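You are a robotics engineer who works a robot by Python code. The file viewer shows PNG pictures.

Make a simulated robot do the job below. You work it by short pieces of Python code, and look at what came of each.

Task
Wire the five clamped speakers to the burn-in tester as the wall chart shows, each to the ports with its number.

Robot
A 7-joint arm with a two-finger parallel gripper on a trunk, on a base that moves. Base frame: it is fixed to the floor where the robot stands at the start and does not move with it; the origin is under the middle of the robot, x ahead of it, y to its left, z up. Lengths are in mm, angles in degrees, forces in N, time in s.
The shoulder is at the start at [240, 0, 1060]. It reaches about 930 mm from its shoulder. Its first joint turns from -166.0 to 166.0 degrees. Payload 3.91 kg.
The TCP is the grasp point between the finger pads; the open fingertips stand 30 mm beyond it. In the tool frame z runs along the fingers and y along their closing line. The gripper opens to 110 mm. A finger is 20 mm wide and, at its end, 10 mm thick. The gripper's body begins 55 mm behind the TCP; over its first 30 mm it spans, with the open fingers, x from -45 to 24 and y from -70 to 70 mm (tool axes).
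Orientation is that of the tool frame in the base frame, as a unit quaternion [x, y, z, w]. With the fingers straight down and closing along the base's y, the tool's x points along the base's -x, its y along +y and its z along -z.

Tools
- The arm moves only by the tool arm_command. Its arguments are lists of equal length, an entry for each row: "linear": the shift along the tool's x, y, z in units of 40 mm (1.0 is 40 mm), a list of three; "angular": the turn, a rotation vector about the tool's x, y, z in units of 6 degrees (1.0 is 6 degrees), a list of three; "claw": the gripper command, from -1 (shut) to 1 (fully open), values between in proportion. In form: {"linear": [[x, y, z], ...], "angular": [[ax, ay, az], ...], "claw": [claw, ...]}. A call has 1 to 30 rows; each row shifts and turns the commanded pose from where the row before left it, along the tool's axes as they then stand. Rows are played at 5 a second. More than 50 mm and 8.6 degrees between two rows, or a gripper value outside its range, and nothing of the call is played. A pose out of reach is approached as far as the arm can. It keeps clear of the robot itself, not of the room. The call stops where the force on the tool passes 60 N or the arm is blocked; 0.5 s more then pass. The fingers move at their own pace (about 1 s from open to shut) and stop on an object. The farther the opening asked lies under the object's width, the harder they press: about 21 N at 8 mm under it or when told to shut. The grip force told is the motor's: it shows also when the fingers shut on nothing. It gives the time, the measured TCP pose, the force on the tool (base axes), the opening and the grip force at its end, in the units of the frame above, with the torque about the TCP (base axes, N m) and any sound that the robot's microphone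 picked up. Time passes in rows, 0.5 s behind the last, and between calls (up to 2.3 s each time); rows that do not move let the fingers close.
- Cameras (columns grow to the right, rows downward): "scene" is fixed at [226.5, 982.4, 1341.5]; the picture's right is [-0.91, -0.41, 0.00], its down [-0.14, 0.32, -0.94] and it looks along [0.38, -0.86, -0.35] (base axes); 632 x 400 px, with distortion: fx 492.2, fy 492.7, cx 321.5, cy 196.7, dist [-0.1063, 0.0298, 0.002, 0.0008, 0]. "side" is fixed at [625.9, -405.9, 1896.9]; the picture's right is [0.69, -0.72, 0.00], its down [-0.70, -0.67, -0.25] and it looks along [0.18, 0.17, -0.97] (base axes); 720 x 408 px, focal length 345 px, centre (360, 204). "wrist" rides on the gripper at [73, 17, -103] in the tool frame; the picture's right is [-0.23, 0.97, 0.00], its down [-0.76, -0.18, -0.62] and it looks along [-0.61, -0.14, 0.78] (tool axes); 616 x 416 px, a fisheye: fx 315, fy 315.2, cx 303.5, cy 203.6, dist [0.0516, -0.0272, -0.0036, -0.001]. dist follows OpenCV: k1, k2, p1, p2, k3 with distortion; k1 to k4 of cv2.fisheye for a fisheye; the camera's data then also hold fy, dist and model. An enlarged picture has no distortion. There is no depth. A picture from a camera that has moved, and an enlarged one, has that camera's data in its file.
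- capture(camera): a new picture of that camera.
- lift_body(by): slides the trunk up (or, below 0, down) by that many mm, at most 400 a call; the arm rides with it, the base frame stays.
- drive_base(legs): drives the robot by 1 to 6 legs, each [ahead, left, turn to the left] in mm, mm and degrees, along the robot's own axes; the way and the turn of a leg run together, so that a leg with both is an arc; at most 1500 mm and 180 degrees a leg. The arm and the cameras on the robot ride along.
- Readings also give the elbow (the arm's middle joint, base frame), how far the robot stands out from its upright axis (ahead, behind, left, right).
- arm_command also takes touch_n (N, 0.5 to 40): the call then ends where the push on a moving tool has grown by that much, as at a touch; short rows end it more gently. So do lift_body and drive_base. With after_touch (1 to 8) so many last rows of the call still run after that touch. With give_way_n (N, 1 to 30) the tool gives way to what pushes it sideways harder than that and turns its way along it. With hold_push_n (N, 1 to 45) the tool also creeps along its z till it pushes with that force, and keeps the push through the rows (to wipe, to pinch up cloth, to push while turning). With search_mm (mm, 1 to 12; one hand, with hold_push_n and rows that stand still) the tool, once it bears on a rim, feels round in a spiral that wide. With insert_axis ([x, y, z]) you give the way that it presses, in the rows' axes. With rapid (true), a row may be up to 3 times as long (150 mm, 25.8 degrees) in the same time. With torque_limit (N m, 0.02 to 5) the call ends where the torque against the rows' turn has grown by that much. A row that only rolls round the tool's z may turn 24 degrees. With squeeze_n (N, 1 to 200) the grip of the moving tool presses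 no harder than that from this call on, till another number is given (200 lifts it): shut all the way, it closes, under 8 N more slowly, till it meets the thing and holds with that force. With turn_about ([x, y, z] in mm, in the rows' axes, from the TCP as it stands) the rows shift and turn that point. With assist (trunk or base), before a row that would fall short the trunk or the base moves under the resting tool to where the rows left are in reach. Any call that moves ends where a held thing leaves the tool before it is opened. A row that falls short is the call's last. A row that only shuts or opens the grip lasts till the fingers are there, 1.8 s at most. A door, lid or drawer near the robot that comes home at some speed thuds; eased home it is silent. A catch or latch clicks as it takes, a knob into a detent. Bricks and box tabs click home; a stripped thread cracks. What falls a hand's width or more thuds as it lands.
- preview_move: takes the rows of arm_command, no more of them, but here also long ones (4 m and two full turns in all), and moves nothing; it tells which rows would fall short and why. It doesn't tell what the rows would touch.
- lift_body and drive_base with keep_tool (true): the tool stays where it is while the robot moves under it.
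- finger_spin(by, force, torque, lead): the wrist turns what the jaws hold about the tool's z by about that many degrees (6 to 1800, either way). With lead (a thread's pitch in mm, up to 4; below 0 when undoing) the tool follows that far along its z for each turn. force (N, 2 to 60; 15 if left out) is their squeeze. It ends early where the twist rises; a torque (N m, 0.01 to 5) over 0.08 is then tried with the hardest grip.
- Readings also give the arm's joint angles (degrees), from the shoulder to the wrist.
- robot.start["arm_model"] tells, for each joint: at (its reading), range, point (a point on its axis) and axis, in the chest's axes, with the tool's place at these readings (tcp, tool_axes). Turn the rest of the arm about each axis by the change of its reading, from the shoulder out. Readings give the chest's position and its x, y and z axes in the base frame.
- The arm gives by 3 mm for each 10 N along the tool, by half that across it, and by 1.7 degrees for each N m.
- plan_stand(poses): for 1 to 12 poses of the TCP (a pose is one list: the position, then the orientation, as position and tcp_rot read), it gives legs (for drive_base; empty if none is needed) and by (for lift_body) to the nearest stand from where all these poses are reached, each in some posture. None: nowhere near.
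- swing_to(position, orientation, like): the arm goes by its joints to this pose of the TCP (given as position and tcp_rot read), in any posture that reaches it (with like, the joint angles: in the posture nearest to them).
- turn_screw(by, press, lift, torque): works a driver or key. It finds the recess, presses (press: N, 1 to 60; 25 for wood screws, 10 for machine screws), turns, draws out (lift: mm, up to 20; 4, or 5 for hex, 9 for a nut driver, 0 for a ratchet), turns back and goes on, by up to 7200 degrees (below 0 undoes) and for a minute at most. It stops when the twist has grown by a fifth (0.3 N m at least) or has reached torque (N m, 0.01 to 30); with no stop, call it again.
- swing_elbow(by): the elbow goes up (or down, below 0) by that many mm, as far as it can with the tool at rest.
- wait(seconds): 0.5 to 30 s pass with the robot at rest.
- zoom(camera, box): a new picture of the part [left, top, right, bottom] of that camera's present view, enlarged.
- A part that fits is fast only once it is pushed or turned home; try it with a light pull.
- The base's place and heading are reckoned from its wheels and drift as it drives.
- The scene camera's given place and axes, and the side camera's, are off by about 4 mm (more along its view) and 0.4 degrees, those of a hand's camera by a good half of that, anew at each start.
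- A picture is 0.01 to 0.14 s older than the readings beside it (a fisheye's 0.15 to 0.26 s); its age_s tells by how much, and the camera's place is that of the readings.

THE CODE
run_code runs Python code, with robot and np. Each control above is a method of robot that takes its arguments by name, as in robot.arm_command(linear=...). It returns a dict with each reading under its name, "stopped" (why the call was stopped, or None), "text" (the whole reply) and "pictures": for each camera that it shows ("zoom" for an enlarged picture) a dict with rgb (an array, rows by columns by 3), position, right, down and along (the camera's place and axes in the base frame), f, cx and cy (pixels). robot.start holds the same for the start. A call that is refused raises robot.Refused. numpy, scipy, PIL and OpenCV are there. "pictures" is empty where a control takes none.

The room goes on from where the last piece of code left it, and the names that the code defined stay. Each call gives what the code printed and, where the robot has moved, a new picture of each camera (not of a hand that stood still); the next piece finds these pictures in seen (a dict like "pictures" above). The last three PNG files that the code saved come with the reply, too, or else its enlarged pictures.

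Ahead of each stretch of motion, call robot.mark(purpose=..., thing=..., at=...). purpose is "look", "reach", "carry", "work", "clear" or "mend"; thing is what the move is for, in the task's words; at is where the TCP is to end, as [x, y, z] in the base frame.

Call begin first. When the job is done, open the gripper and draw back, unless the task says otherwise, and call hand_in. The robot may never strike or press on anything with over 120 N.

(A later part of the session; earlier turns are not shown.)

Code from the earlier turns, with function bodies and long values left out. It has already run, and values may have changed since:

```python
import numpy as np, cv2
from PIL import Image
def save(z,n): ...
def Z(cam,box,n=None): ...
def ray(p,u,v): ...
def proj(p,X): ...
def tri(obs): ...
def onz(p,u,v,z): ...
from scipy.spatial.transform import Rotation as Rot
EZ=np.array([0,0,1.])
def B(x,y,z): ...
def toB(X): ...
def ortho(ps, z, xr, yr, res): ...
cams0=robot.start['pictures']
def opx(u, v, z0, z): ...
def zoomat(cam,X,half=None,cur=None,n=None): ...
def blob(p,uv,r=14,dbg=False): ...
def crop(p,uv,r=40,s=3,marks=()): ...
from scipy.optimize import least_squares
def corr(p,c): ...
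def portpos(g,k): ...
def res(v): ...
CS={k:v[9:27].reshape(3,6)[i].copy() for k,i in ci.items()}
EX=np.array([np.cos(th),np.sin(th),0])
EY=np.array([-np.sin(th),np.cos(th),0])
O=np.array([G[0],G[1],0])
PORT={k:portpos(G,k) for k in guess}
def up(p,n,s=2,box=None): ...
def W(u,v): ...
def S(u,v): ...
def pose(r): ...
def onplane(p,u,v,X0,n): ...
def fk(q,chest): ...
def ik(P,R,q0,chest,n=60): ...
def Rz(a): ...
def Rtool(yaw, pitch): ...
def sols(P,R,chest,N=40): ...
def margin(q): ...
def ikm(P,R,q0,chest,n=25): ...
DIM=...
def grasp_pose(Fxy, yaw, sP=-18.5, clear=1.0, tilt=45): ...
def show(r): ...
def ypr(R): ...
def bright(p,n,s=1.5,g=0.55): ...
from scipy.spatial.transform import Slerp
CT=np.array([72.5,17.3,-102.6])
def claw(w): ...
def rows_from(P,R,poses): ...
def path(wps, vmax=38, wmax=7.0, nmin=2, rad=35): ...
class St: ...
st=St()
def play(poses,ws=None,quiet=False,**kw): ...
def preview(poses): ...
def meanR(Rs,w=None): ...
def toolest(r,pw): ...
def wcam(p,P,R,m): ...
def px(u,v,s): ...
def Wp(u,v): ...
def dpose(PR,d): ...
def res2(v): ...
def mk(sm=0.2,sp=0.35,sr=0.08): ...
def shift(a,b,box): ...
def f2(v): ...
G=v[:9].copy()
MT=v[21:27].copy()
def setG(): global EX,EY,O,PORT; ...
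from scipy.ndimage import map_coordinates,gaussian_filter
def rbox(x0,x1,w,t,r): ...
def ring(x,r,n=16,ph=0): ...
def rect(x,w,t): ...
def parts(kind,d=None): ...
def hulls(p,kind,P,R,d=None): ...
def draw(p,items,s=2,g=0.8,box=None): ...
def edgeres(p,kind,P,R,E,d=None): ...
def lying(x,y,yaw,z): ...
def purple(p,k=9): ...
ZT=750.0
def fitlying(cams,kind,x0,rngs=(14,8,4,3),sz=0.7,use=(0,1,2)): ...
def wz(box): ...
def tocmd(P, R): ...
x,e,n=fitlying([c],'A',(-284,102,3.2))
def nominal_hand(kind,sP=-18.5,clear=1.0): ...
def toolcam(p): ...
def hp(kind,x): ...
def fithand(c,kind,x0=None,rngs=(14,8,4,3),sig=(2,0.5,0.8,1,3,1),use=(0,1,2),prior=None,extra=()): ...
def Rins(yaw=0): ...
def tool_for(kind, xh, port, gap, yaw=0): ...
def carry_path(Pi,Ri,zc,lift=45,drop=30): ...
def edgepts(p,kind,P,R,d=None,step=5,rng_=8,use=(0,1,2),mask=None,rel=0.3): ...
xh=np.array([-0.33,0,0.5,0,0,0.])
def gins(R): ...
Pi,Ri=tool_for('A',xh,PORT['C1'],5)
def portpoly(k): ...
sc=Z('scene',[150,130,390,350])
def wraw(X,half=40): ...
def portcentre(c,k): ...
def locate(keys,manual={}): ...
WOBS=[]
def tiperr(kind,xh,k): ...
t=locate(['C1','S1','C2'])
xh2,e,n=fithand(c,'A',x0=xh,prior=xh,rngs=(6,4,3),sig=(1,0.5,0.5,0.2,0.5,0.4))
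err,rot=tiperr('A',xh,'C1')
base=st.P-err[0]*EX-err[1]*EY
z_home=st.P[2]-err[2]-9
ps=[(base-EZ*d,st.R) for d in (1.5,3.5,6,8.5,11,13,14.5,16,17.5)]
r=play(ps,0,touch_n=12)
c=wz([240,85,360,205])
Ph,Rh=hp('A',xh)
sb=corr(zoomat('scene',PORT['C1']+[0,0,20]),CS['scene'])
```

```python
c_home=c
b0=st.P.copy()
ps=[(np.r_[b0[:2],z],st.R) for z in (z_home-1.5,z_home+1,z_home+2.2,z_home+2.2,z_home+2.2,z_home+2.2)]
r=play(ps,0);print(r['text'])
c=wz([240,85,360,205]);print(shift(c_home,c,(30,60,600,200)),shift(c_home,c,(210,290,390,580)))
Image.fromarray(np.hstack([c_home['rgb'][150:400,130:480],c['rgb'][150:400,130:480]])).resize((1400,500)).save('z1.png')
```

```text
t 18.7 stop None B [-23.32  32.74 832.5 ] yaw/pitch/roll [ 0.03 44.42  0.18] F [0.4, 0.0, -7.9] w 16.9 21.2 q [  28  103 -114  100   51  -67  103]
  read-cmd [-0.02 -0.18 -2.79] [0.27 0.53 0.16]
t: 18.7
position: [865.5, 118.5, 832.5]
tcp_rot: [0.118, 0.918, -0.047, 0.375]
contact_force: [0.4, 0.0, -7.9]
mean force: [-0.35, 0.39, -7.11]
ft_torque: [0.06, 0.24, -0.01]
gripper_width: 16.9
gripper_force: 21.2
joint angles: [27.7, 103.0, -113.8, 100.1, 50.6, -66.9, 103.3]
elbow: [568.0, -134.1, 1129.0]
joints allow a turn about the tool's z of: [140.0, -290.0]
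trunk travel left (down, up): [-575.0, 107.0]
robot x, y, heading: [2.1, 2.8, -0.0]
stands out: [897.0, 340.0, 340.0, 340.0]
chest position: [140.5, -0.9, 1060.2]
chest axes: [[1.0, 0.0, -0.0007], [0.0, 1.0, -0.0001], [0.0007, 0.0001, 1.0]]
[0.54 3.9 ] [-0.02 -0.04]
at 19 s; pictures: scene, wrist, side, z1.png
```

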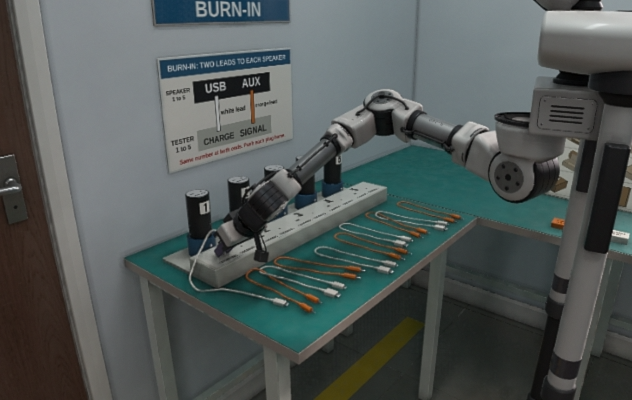

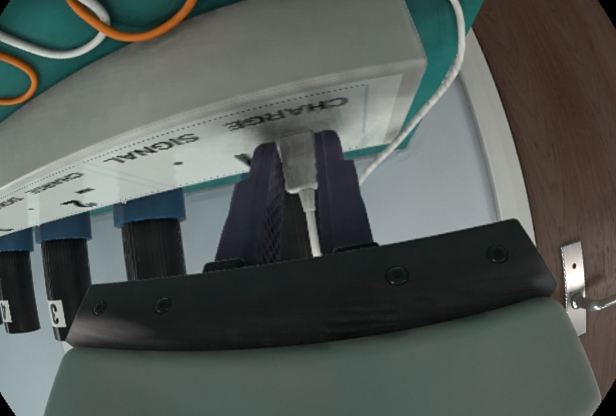

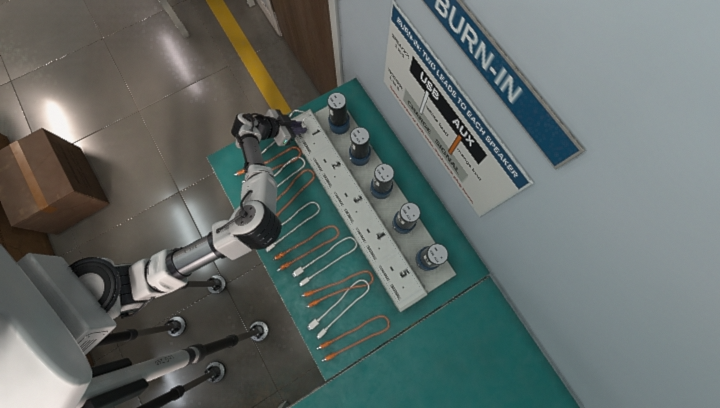

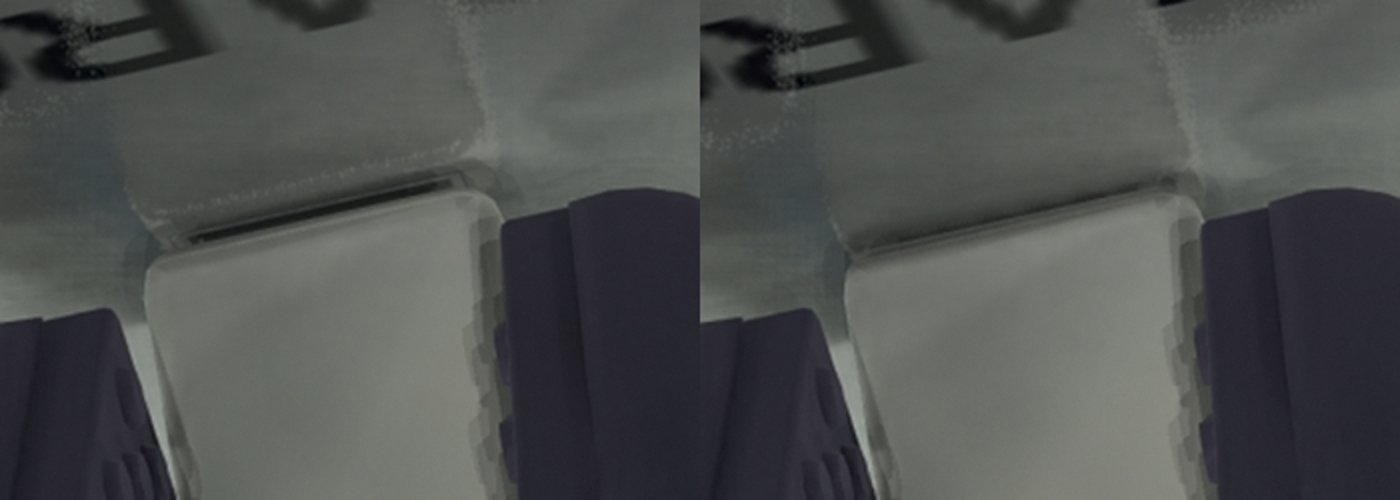

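```python
def SZ(X,half=None): return corr(zoomat('scene',X,half),CS['scene'])
def DZ(X,half=None): return corr(zoomat('side',X,half),CS['side'])
def grid_ortho(ps,z,xr,yr,res,step=20):
    im=ortho(ps,z,xr,yr,res)
    for x in np.arange(np.ceil(xr[0]/step)*step,xr[1],step):
        v=int(round((xr[1]-x)/res));cv2.line(im,(0,v),(8,v),(255,255,0),1);cv2.putText(im,str(int(x)),(10,v+4),0,0.4,(255,255,0),1)
        for y in np.arange(np.ceil(yr[0]/step)*step,yr[1],step):
            u=int(round((yr[1]-y)/res));cv2.circle(im,(u,v),1,(255,255,0),-1)
    for y in np.arange(np.ceil(yr[0]/step)*step,yr[1],step):
        u=int(round((yr[1]-y)/res));cv2.putText(im,str(int(y)),(u-12,14),0,0.4,(255,255,0),1)
    return im
def find(c,kind,xy,zoff=0,rad=45):
    # coarse search of a lying plug by its colour mask, then edge fit
    z=ZT+DIM[kind]['t']/2;rgb=gaussian_filter(c['rgb'].astype(float),(1,1,0))
    if kind=='J': m=(rgb[...,0]>1.35*rgb[...,1])&(rgb[...,0]>1.9*rgb[...,2])&(rgb[...,0]>45)
    else: m=(rgb[...,0]>0.85*rgb[...,1])&(rgb[...,0]<1.2*rgb[...,1])&(rgb.mean(2)>75)&(rgb[...,2]<1.12*rgb[...,1])
    sc=c['f']/np.linalg.norm(B(*xy,z)-c['position']);dt=cv2.distanceTransform(m.astype(np.uint8),cv2.DIST_L2,5)
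    core=(dt>3.2*sc).astype(np.uint8);n,lab,stt,ce=cv2.connectedComponentsWithStats(core);best=None
    for i in range(1,n):
        X=toB(onz(c,*ce[i],z));d=np.linalg.norm(X[:2]-xy)
        if stt[i,4]>25*sc*sc and d<rad and (best is None or d<best[0]): best=(d,X)
    X=best[1];sco=[];teal=(rgb[...,1]>1.3*rgb[...,0])
    for yaw in np.arange(-180,180,4.):
        s=-np.array([np.cos(np.radians(yaw)),np.sin(np.radians(yaw))]);F=X[:2]+13*s
        H=hulls(c,kind,*lying(*F,yaw,z));t=0
        for j,(h,_) in enumerate(H):
            mm=np.zeros(m.shape,np.uint8);cv2.fillConvexPoly(mm,np.round(h).astype(np.int32),1);mm=mm>0
            t+=(~teal&mm&(~m if kind=='J' else True)).sum() if j==1 else (m&mm).sum()
        sco.append((t,F[0],F[1],yaw))
    return np.array(max(sco)[1:])
sb=SZ(B(-255,75,755));x0=find(sb,'C',np.array([-250,75]));print(x0)
x,e,n=fitlying([sb],'C',x0,rngs=(8,5,3,2),sz=0.05);print(x,e,n);xC=x
Image.fromarray(draw(sb,[('C',*lying(*x))],2)).save('z1.png')
```

```text
Traceback (most recent call last):
  File "code30", line 32, in <module>
    sb=SZ(B(-255,75,755));x0=find(sb,'C',np.array([-250,75]));print(x0)
                             ~~~~^^^^^^^^^^^^^^^^^^^^^^^^^^^^
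  File "code30", line 23, in find
    X=best[1];sco=[];teal=(rgb[...,1]>1.3*rgb[...,0])
      ~~~~^^^
TypeError: 'NoneType' object is not subscriptable
at 19 s; pictures: 110_zoom.png
```

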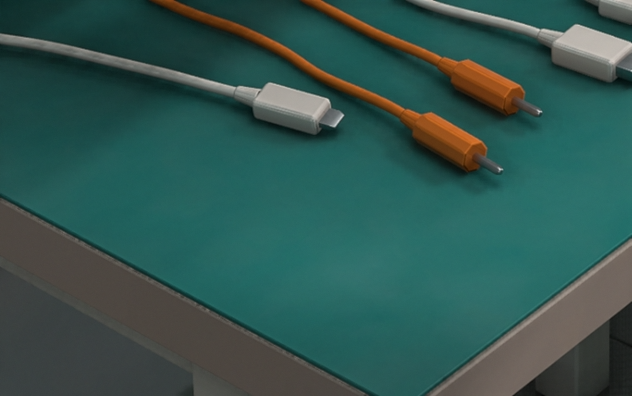

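```python
X=onz(sb,292,108,755);print(toB(X))
sb=SZ(X,(30,19));x0=find(sb,'C',toB(X)[:2]);print(x0)
x,e,n=fitlying([sb],'C',x0,rngs=(12,8,5,3,2),sz=0.05);print(x,e,n);xC=x
Image.fromarray(draw(sb,[('C',*lying(*x))],2)).save('z1.png');up(sb,'z2.png',2)
```

```text
[-203.09   44.15  755.  ]
[-213.64   40.23   12.  ]
[-215.85   40.59   12.09  754.5 ] 0.7659525575222972 127
at 19 s; pictures: z1.png, z2.png
```

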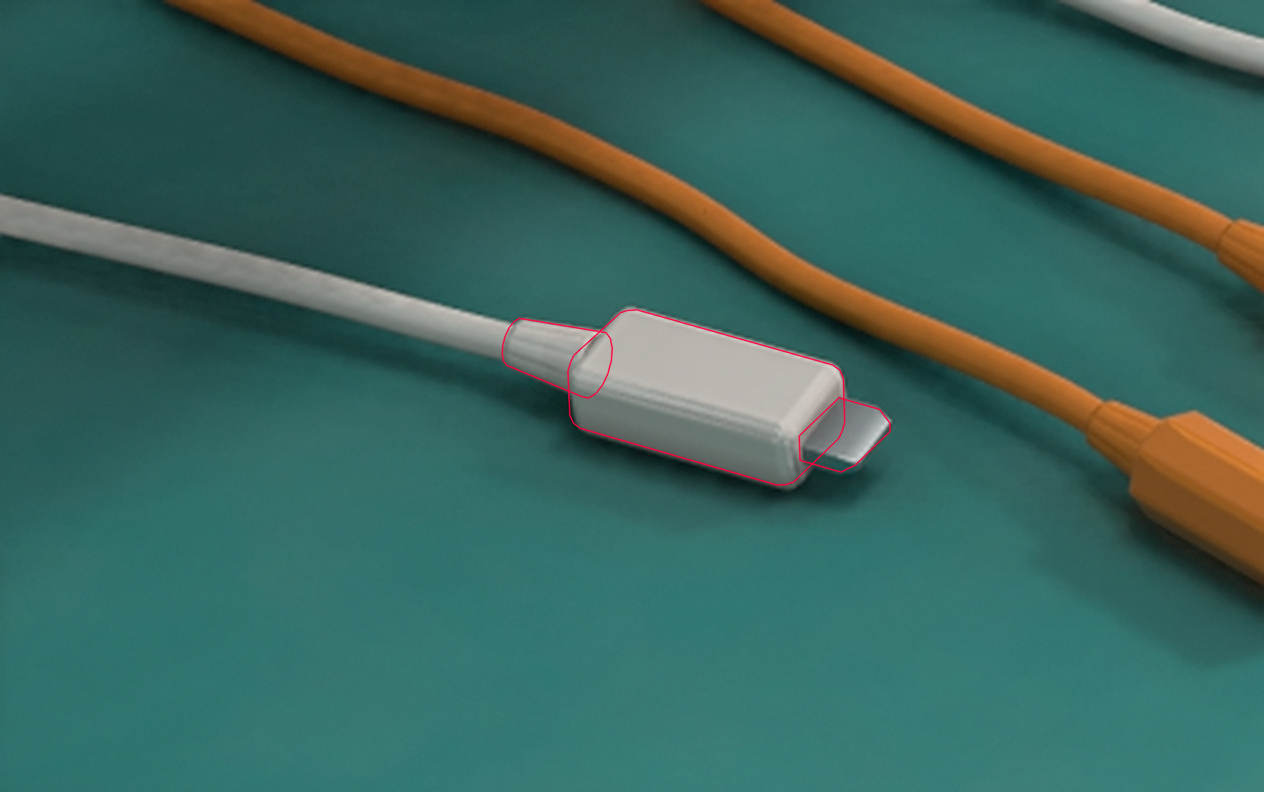

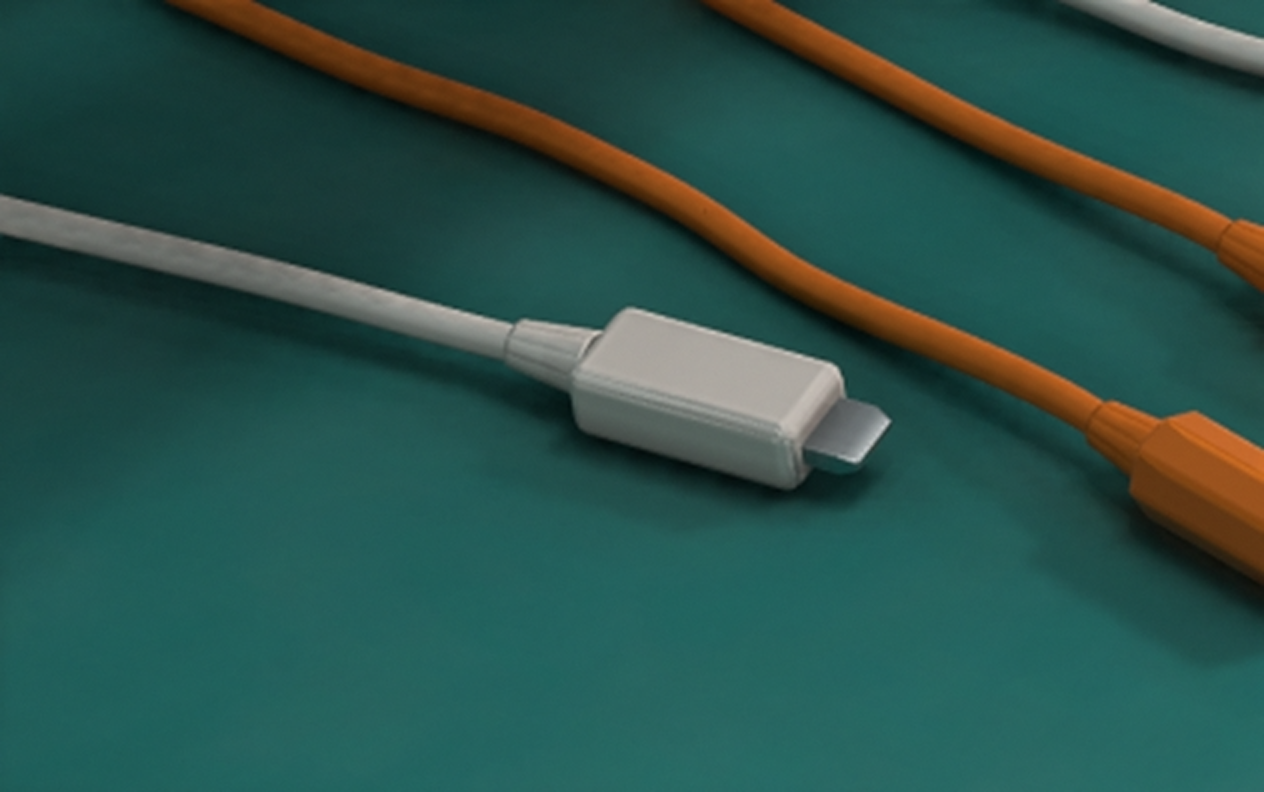

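```python
def release(zn,w):
    P=np.r_[st.P[:2],zn]
    return play([(P,st.R),(P,st.R),(P,st.R)],[0,w,w],quiet=True)
def approach_path(Pp,Rp,back=38,zc=870):
    sl=Slerp([0,1],Rot.from_matrix([st.R,Rp]));Rt=lambda t:sl(t).as_matrix()
    A=st.P-back*st.R[:,2];D=Pp+[0,0,18];M=A+(D-A)*0.5;M[2]=max(zc,(A[2]+D[2])/2+10)
    return path([(st.P,st.R),(A,Rt(0.0)),(M,Rt(0.5)),(D,Rt(0.97)),(Pp,Rp)],vmax=36,wmax=7.5,rad=40)
def pregrasp(x,h=30):
    Pg,Rg=grasp_pose(B(x[0],x[1],0),x[2]);return Pg+[0,0,h],Rg,Pg
def L(a): return [float(v) for v in a]
Pp,Rp,Pg=pregrasp(xC)
robot.mark(purpose='clear',thing='white lead 1, USB-A plug',at=L(st.P-38*st.R[:,2]))
r=release(z_home-0.7,27);show(r)
robot.mark(purpose='reach',thing='white lead 1, USB-C plug',at=L(Pg))
ps=approach_path(Pp,Rp);print(len(ps));preview(ps)
r=play(ps+[ps[-1]]*3,[27]*4+[24]*(len(ps)-1))
c=wz([240,115,360,235]);x,e,n=fitlying([c],'C',xC);print(x,e,n)
Image.fromarray(draw(c,[('C',*lying(*x))],2)).save('z1.png')
sc=Z('scene',[150,130,390,350]);up(sc,'z3.png',2)
```

```text
t 19.6 stop None B [-24.04  32.35 833.7 ] yaw/pitch/roll [ 0.53 44.85 -0.47] F [0.1, -0.8, -0.3] w 26.8 0.0 q [  28  103 -114  100   50  -67  103]
16
every row is in reach
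t 23.5 stop None B [-185.42   46.31  806.8 ] yaw/pitch/roll [ 12.1  -45.07  -0.11] F [1.4, 0.0, -0.6] w 23.8 0.0 q [  16   86 -102   64  126 -107   52]
  read-cmd [-1.49 -1.11 -2.48] [-0.07  0.07  0.09]
[-217.2    41.77   11.94  754.44] 0.680364167538408 224
at 24 s; pictures: scene, wrist, side, z1.png, z3.png
```

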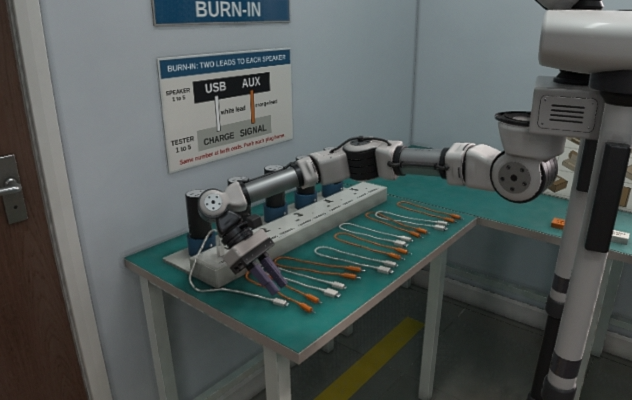

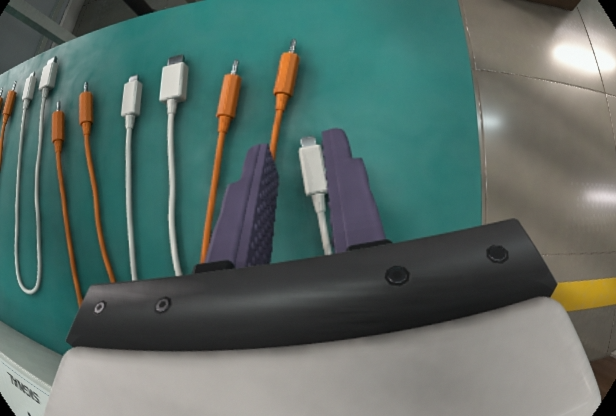

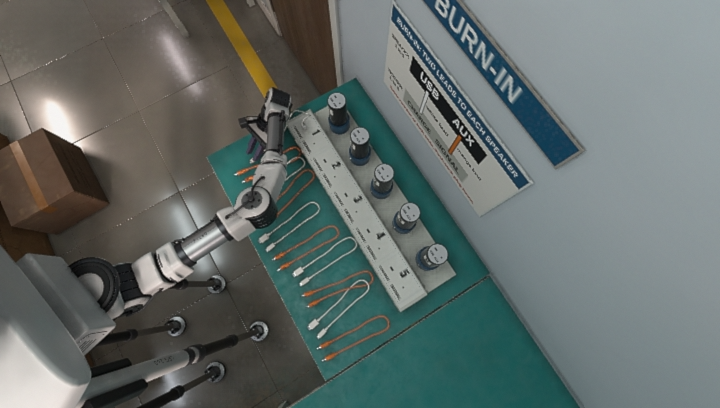

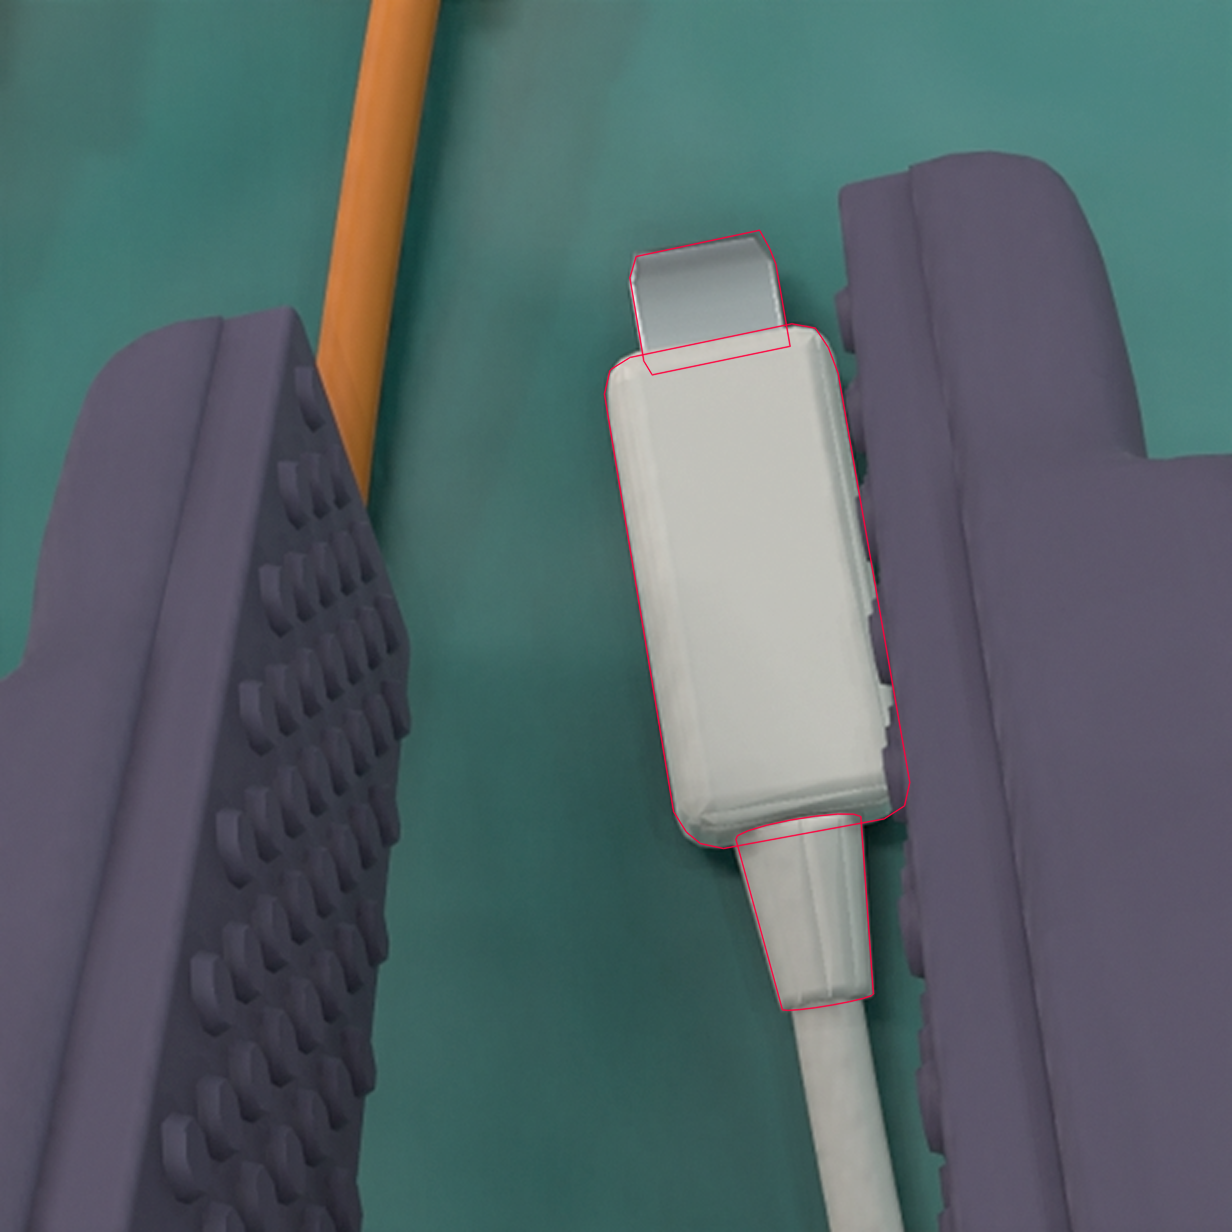

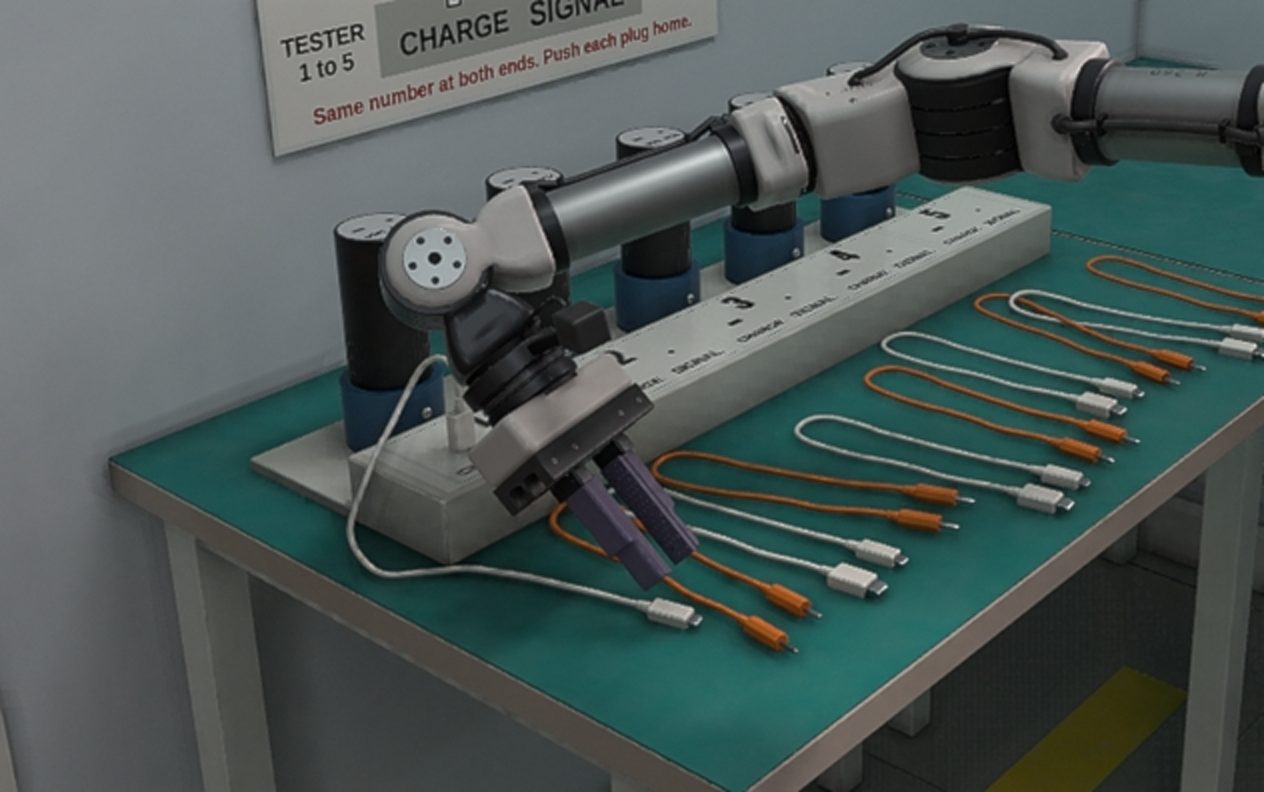

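```python
def grasp(kind,x,w,name,sP=-18.5,clear=1.0):
    Pg,Rg=grasp_pose(B(x[0],x[1],0),x[2],sP=sP,clear=clear+np.clip(x[3]-ZT-DIM[kind]['t']/2,-0.8,0.8));Pc,Rc=tocmd(Pg,Rg);print('move',toB(Pc)-toB(st.P))
    robot.mark(purpose='reach',thing=name,at=L(Pg))
    ps=path([(st.P,st.R),(Pc,Rc)],vmax=12)
    r=play(ps+[ps[-1]]*4,[w]*(len(ps)+1)+[0]*3)
    return r
def inhand(kind,sig=(2,0.5,0.8,0.3,0.3,0.5),scene=True):
    c=wz([240,95,360,215]);xh,e,n=fithand(c,kind,sig=sig);print('inhand',xh,round(e,2),n)
    Ph,Rh=hp(kind,xh);Pw,Rw=st.Pa+st.Ra@Ph,st.Ra@Rh
    a=draw(toolcam(c),[(kind,Ph,Rh)],1)
    sb=SZ(Pw-8*Rw[:,0],(26,17));b=draw(sb,[(kind,Pw,Rw)],1);b=cv2.resize(b,None,fx=616/b.shape[0],fy=616/b.shape[0],interpolation=cv2.INTER_CUBIC)
    Image.fromarray(np.hstack([a,b[:616]])).save('z1.png');print('plug',toB(Pw),'tool pitch',ypr(st.Ra))
    return xh,c
r=grasp('C',x,24,'white lead 1, USB-C plug')
xh,cg=inhand('C')
```

```text
move [ -1.01   2.23 -27.88]
t 26.1 stop None B [-185.4    50.56  781.1 ] yaw/pitch/roll [ 11.57 -44.92  -0.2 ] F [-0.3, -0.4, 1.6] w 12.4 20.9 q [  15   83 -102   61  124 -106   50]
  read-cmd [-0.47  0.9  -0.3 ] [-0.24 -0.06 -0.1 ]
inhand [ 0.99 -0.13 -2.51  0.04  0.03 -1.23] 0.34 196
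plug [-217.93   42.7   753.39] tool pitch [ 11.55 -45.02  -0.26]
at 26 s; pictures: scene, wrist, side, z1.png
```

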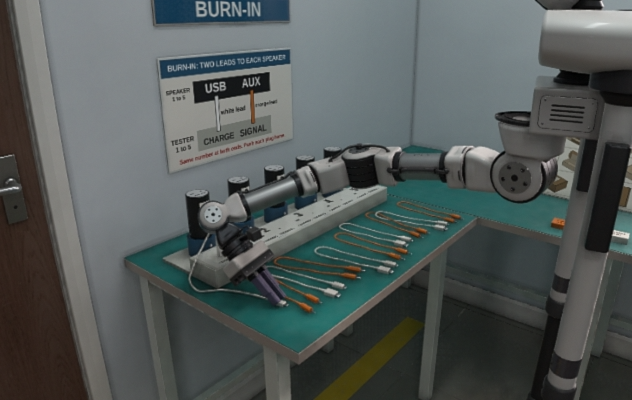

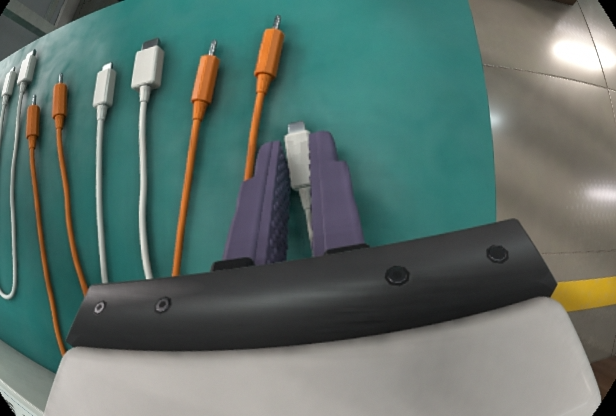

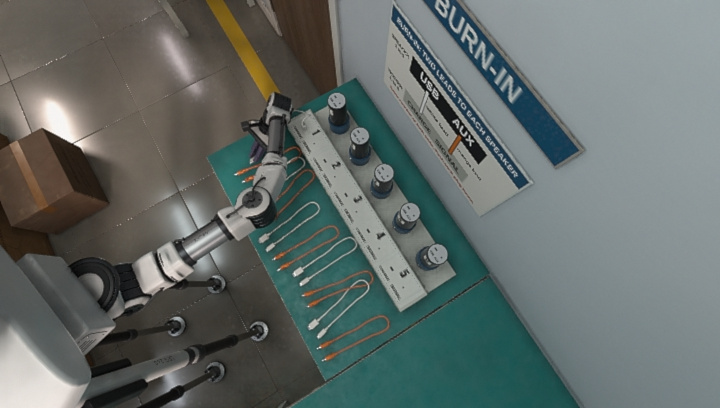

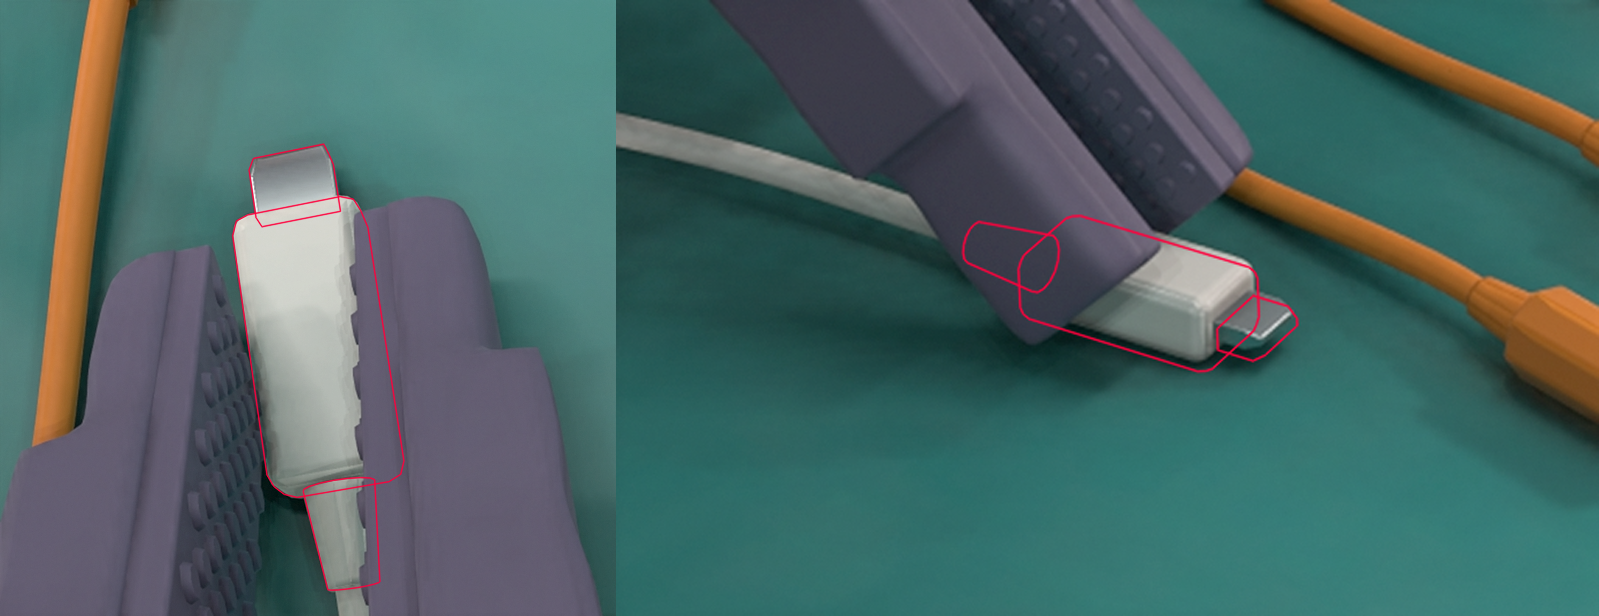

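```python
xh=np.array([0.8,0,-1.5,0,0,-0.4])
def carry(kind,xh,k,name,zc,gap=5,frac=0.45,via=None,lift=45,drop=30):
    Pi,Ri=tool_for(kind,xh,PORT[k],gap)
    sl=Slerp([0,1],Rot.from_matrix([st.R,Ri]));Rt=lambda t:sl(t).as_matrix()
    A=st.P+[0,0,lift];D=Pi+[0,0,drop];M=A+(D-A)*frac;M[2]=zc
    if via is not None: M=M+via*EY
    ps=path([(st.P,st.R),(A,Rt(0.03)),(M,Rt(0.55)),(D,Rt(1)),(Pi,Ri)],vmax=32,wmax=7,rad=45)
    robot.mark(purpose='carry',thing=name,at=L(tool_for(kind,xh,PORT[k],-DIM[kind]['m'])[0]))
    lin,ang=rows_from(st.P,st.R,ps);t=robot.preview_move(linear=lin,angular=ang,claw=[-1]*len(lin))['text']
    if 'every row is in reach' not in t: print(t);return None
    return play(ps+[ps[-1]]*3,0)
def look(kind,xh,k,n2='z2.png'):
    c=wz([240,85,360,205]);Ph,Rh=hp(kind,xh);it=[(kind,st.Pa+st.Ra@Ph,st.Ra@Rh),portpoly(k)]
    sb=SZ(PORT[k]+[0,0,12],(26,17));b=draw(sb,it,1);b=cv2.resize(b,None,fx=616/b.shape[0],fy=616/b.shape[0],interpolation=cv2.INTER_CUBIC)
    Image.fromarray(np.hstack([draw(c,it,1),b[:616]])).save(n2);return c,sb
r=carry('C',xh,'U1','white lead 1, USB-C plug to speaker 1 USB',965,frac=0.4)
c,sb=look('C',xh,'U1')
t=locate(['U1','A1','U2']);Image.fromarray(t).save('z1.png');print(tiperr('C',xh,'U1'))
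sc=Z('scene',[130,90,370,310]);up(sc,'z3.png',2)
```

```text
t 30.2 stop None B [ 96.03  14.23 968.2 ] yaw/pitch/roll [ 0.5  45.1  -0.43] F [-0.4, -0.3, -1.1] w 12.3 21.0 q [  27  107 -103   77   66  -64   75]
  read-cmd [ 1.08  0.51 -1.43] [ 0.07 -0.12  0.19]
U1 area 0.87 dpx [ 6.53 -1.69]
A1 area 1.04 dpx [ 9.1  -2.53]
U2 area 0.92 dpx [14.71 -4.98]
pose corr [-1.18 -0.19  0.53] [-0.1   0.04 -0.09] res [ 0.  -0.   0.2 -0.2 -0.2  0.2]
(array([-0.09, -0.15,  3.33]), array([-0.06, -0.09,  0.07]))
at 30 s; pictures: scene, wrist, side, z2.png, z1.png, z3.png
```

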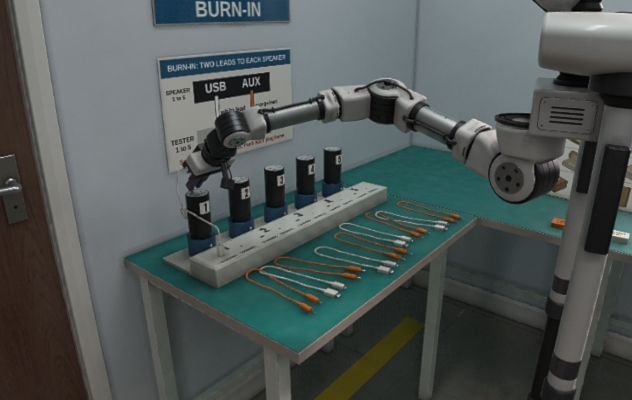

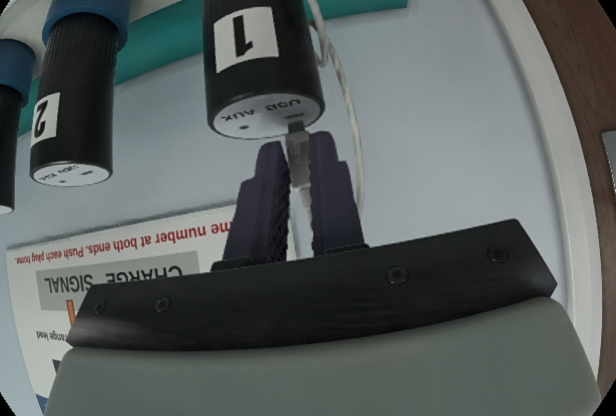

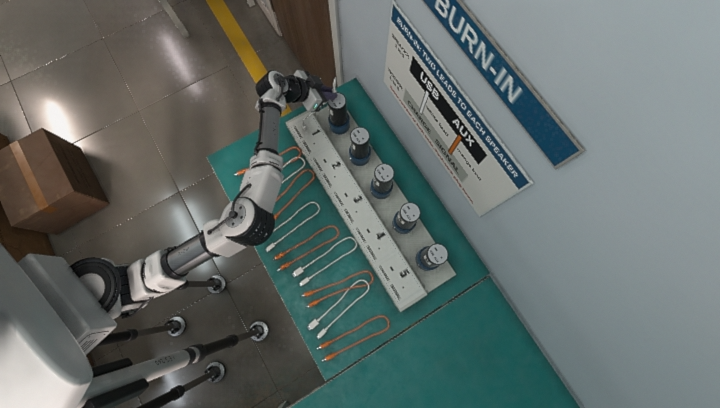

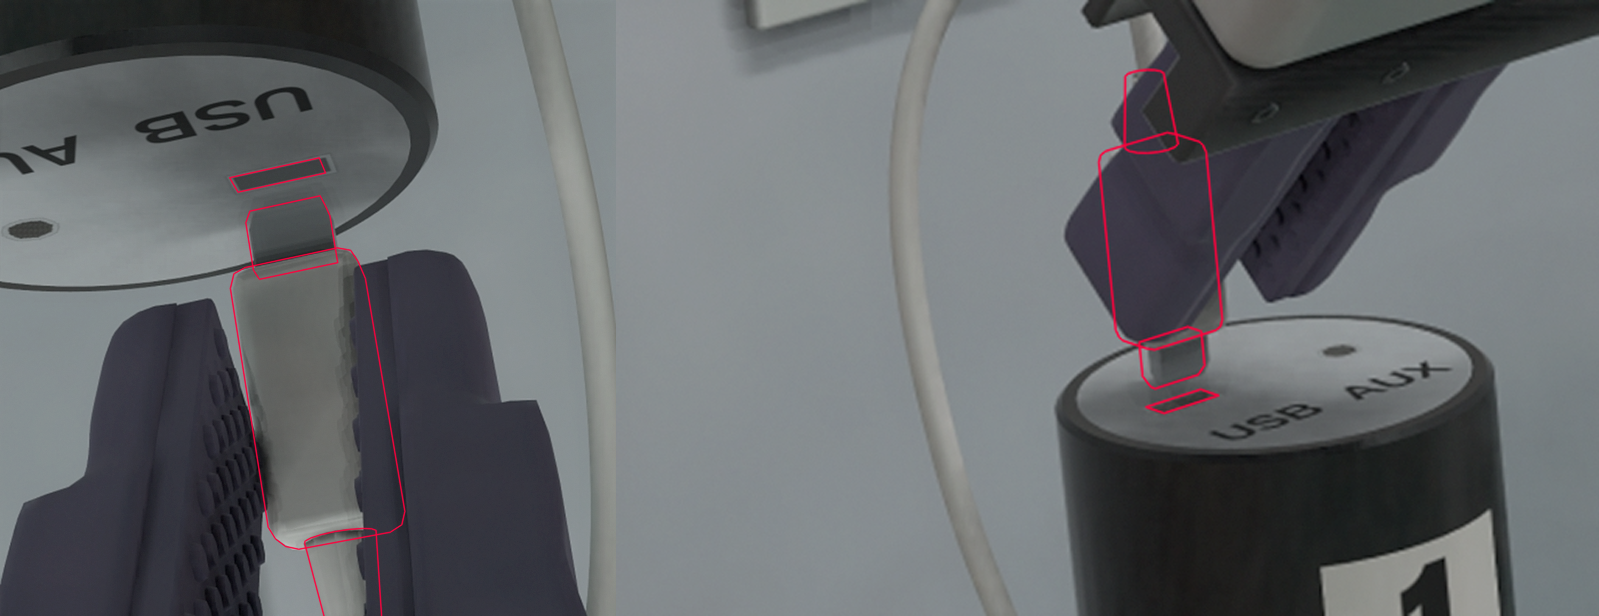

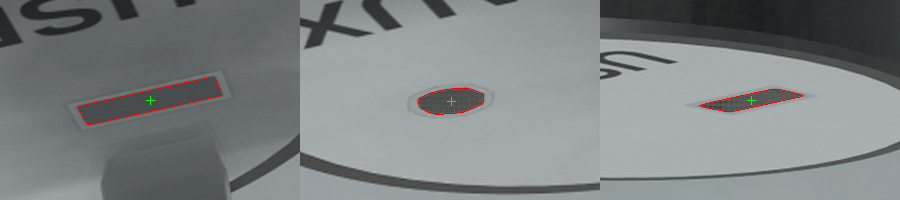

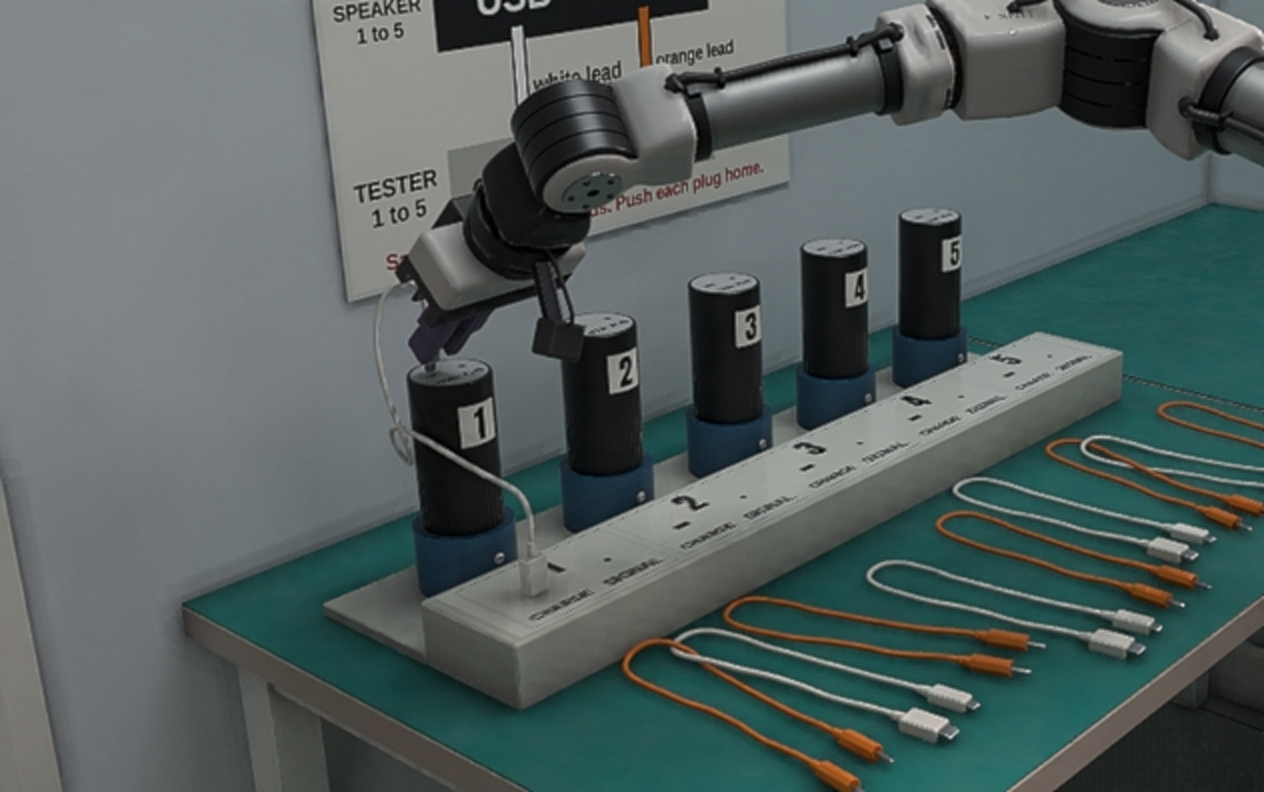

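```python
def scenecheck(kind,xh,k,sb,use=(1,)):
    uv,ar,h=portcentre(sb,k);q=dict(sb);o=uv-proj(sb,PORT[k])[0];q['cx']+=o[0];q['cy']+=o[1]
    Ph,Rh=hp(kind,xh);Pw,Rw=st.Pa+st.Ra@Ph,st.Ra@Rh
    rayd=Pw-(st.Pa+st.Ra@CT);rayd/=np.linalg.norm(rayd);d=np.zeros(2);m=purple(q,7)
    if kind=='J': Rw=Rw
    for rg in(9,5,3):
        E=edgepts(q,kind,Pw+d[0]*rayd+d[1]*EZ,Rw,step=2,rng_=rg,use=use,mask=m,rel=0.6)
        s=least_squares(lambda d:np.r_[edgeres(q,kind,Pw+d[0]*rayd+d[1]*EZ,Rw,E),d[1]/0.1],d,loss='soft_l1');d=s.x
    print('scene: port px',o,'area',round(ar,2),'depth shift along wrist ray',d,len(E))
    u,v=uv;return draw(q,[(kind,Pw+d[0]*rayd+d[1]*EZ,Rw),portpoly(k)],3,box=(u-90,v-130,u+90,v+40)),d
im,d=scenecheck('C',xh,'U1',sb);Image.fromarray(im).save('z1.png')
xh2,e,n=fithand(c,'C',x0=xh,prior=xh,rngs=(6,4,3),sig=(1,0.5,0.05,0.2,0.3,0.5));print(xh2,e,n,tiperr('C',xh2,'U1'))
Image.fromarray(draw(toolcam(c),[('C',*hp('C',xh2))],2)).save('z2.png')
```

```text
scene: port px [0.75 0.34] area 0.73 depth shift along wrist ray [0.49 0.04] 26
[ 0.6  -0.22 -1.5  -0.01  0.03 -0.49] 0.25837072436072844 112 (array([-0.08,  0.08,  3.52]), array([ 0.03, -0.13,  0.08]))
at 30 s; pictures: z1.png, z2.png
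```

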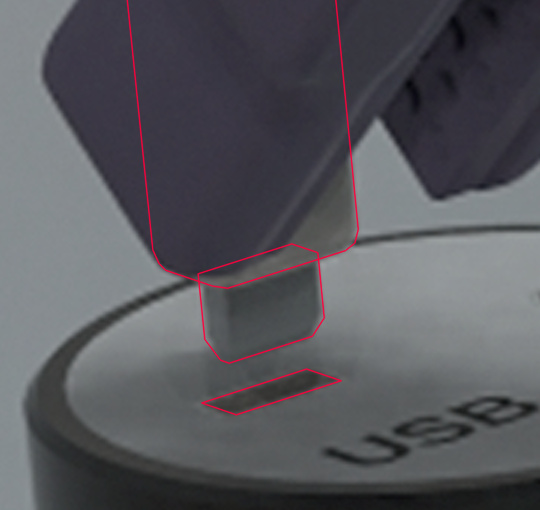

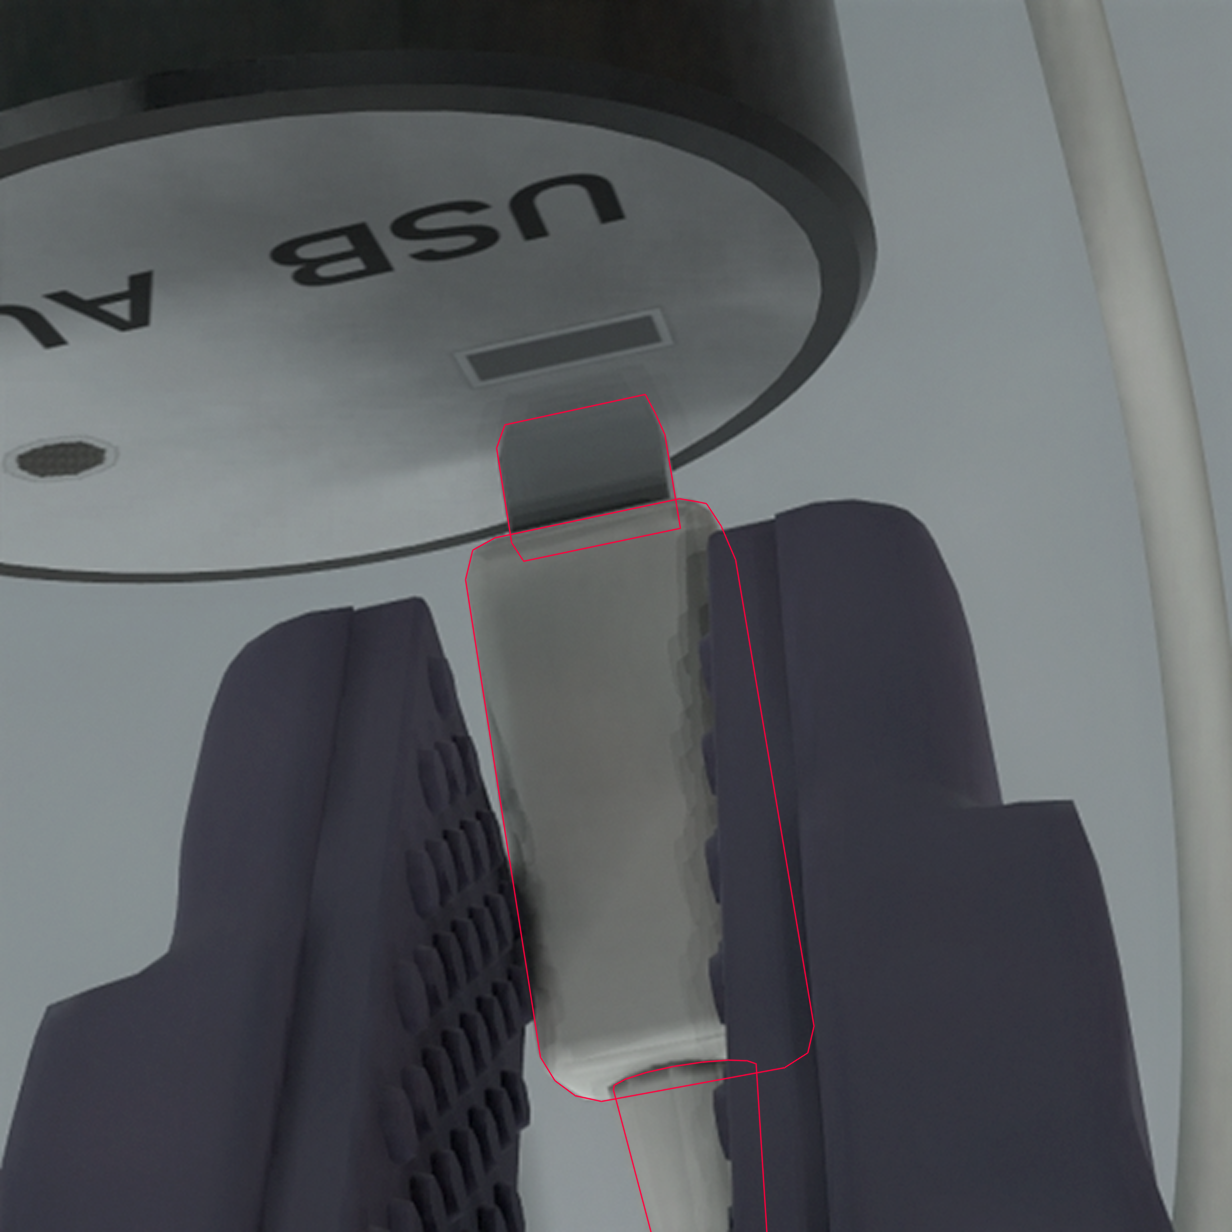

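```python
def heard(r):
    return [l for l in r['text'].split('\n') if 'heard' in l or 'stop' in l.lower()]
def insert(kind,k,err,name,over=3.5,tn=12,dR=None):
    m=DIM[kind]['m'];base=st.P-err[0]*EX-err[1]*EY;D=err[2]+m;st.zh=st.P[2]-D;R=st.R if dR is None else dR@st.R
    robot.mark(purpose='work',thing=name,at=L(np.r_[base[:2],st.zh]))
    ds=[min(1.2,err[2]/2),err[2]*0.85];
    while ds[-1]<D+over-2.6: ds.append(ds[-1]+2.6)
    ds.append(D+over)
    r=play([(base-EZ*d,R) for d in ds],0,touch_n=tn);print(heard(r));st.base=base;st.Rb=R
    return r
def pull(up=1.0):
    b=st.P.copy();ps=[(np.r_[b[:2],z],st.R) for z in ((b[2]+st.zh+up)/2,st.zh+up,st.zh+up,st.zh+up)]
    r=play(ps,0);print(heard(r),'mean',r.get('mean force'));return r
err=np.array([0.3,0.05,3.35])
r=insert('C','U1',err,'white lead 1, USB-C plug into speaker 1 USB')
if 'snap' in r['text']: r=pull()
c,sb=look('C',xh,'U1')
```

```text
t 31.9 stop None B [ 94.62  14.48 961.  ] yaw/pitch/roll [ 0.33 45.82 -0.39] F [0.0, -1.1, 9.7] w 12.3 21.1 q [  27  106 -104   78   64  -63   76]
  read-cmd [-0.03  0.81  4.72] [-0.09 -0.83  0.05]
[]
at 32 s; pictures: scene, wrist, side, z2.png
```

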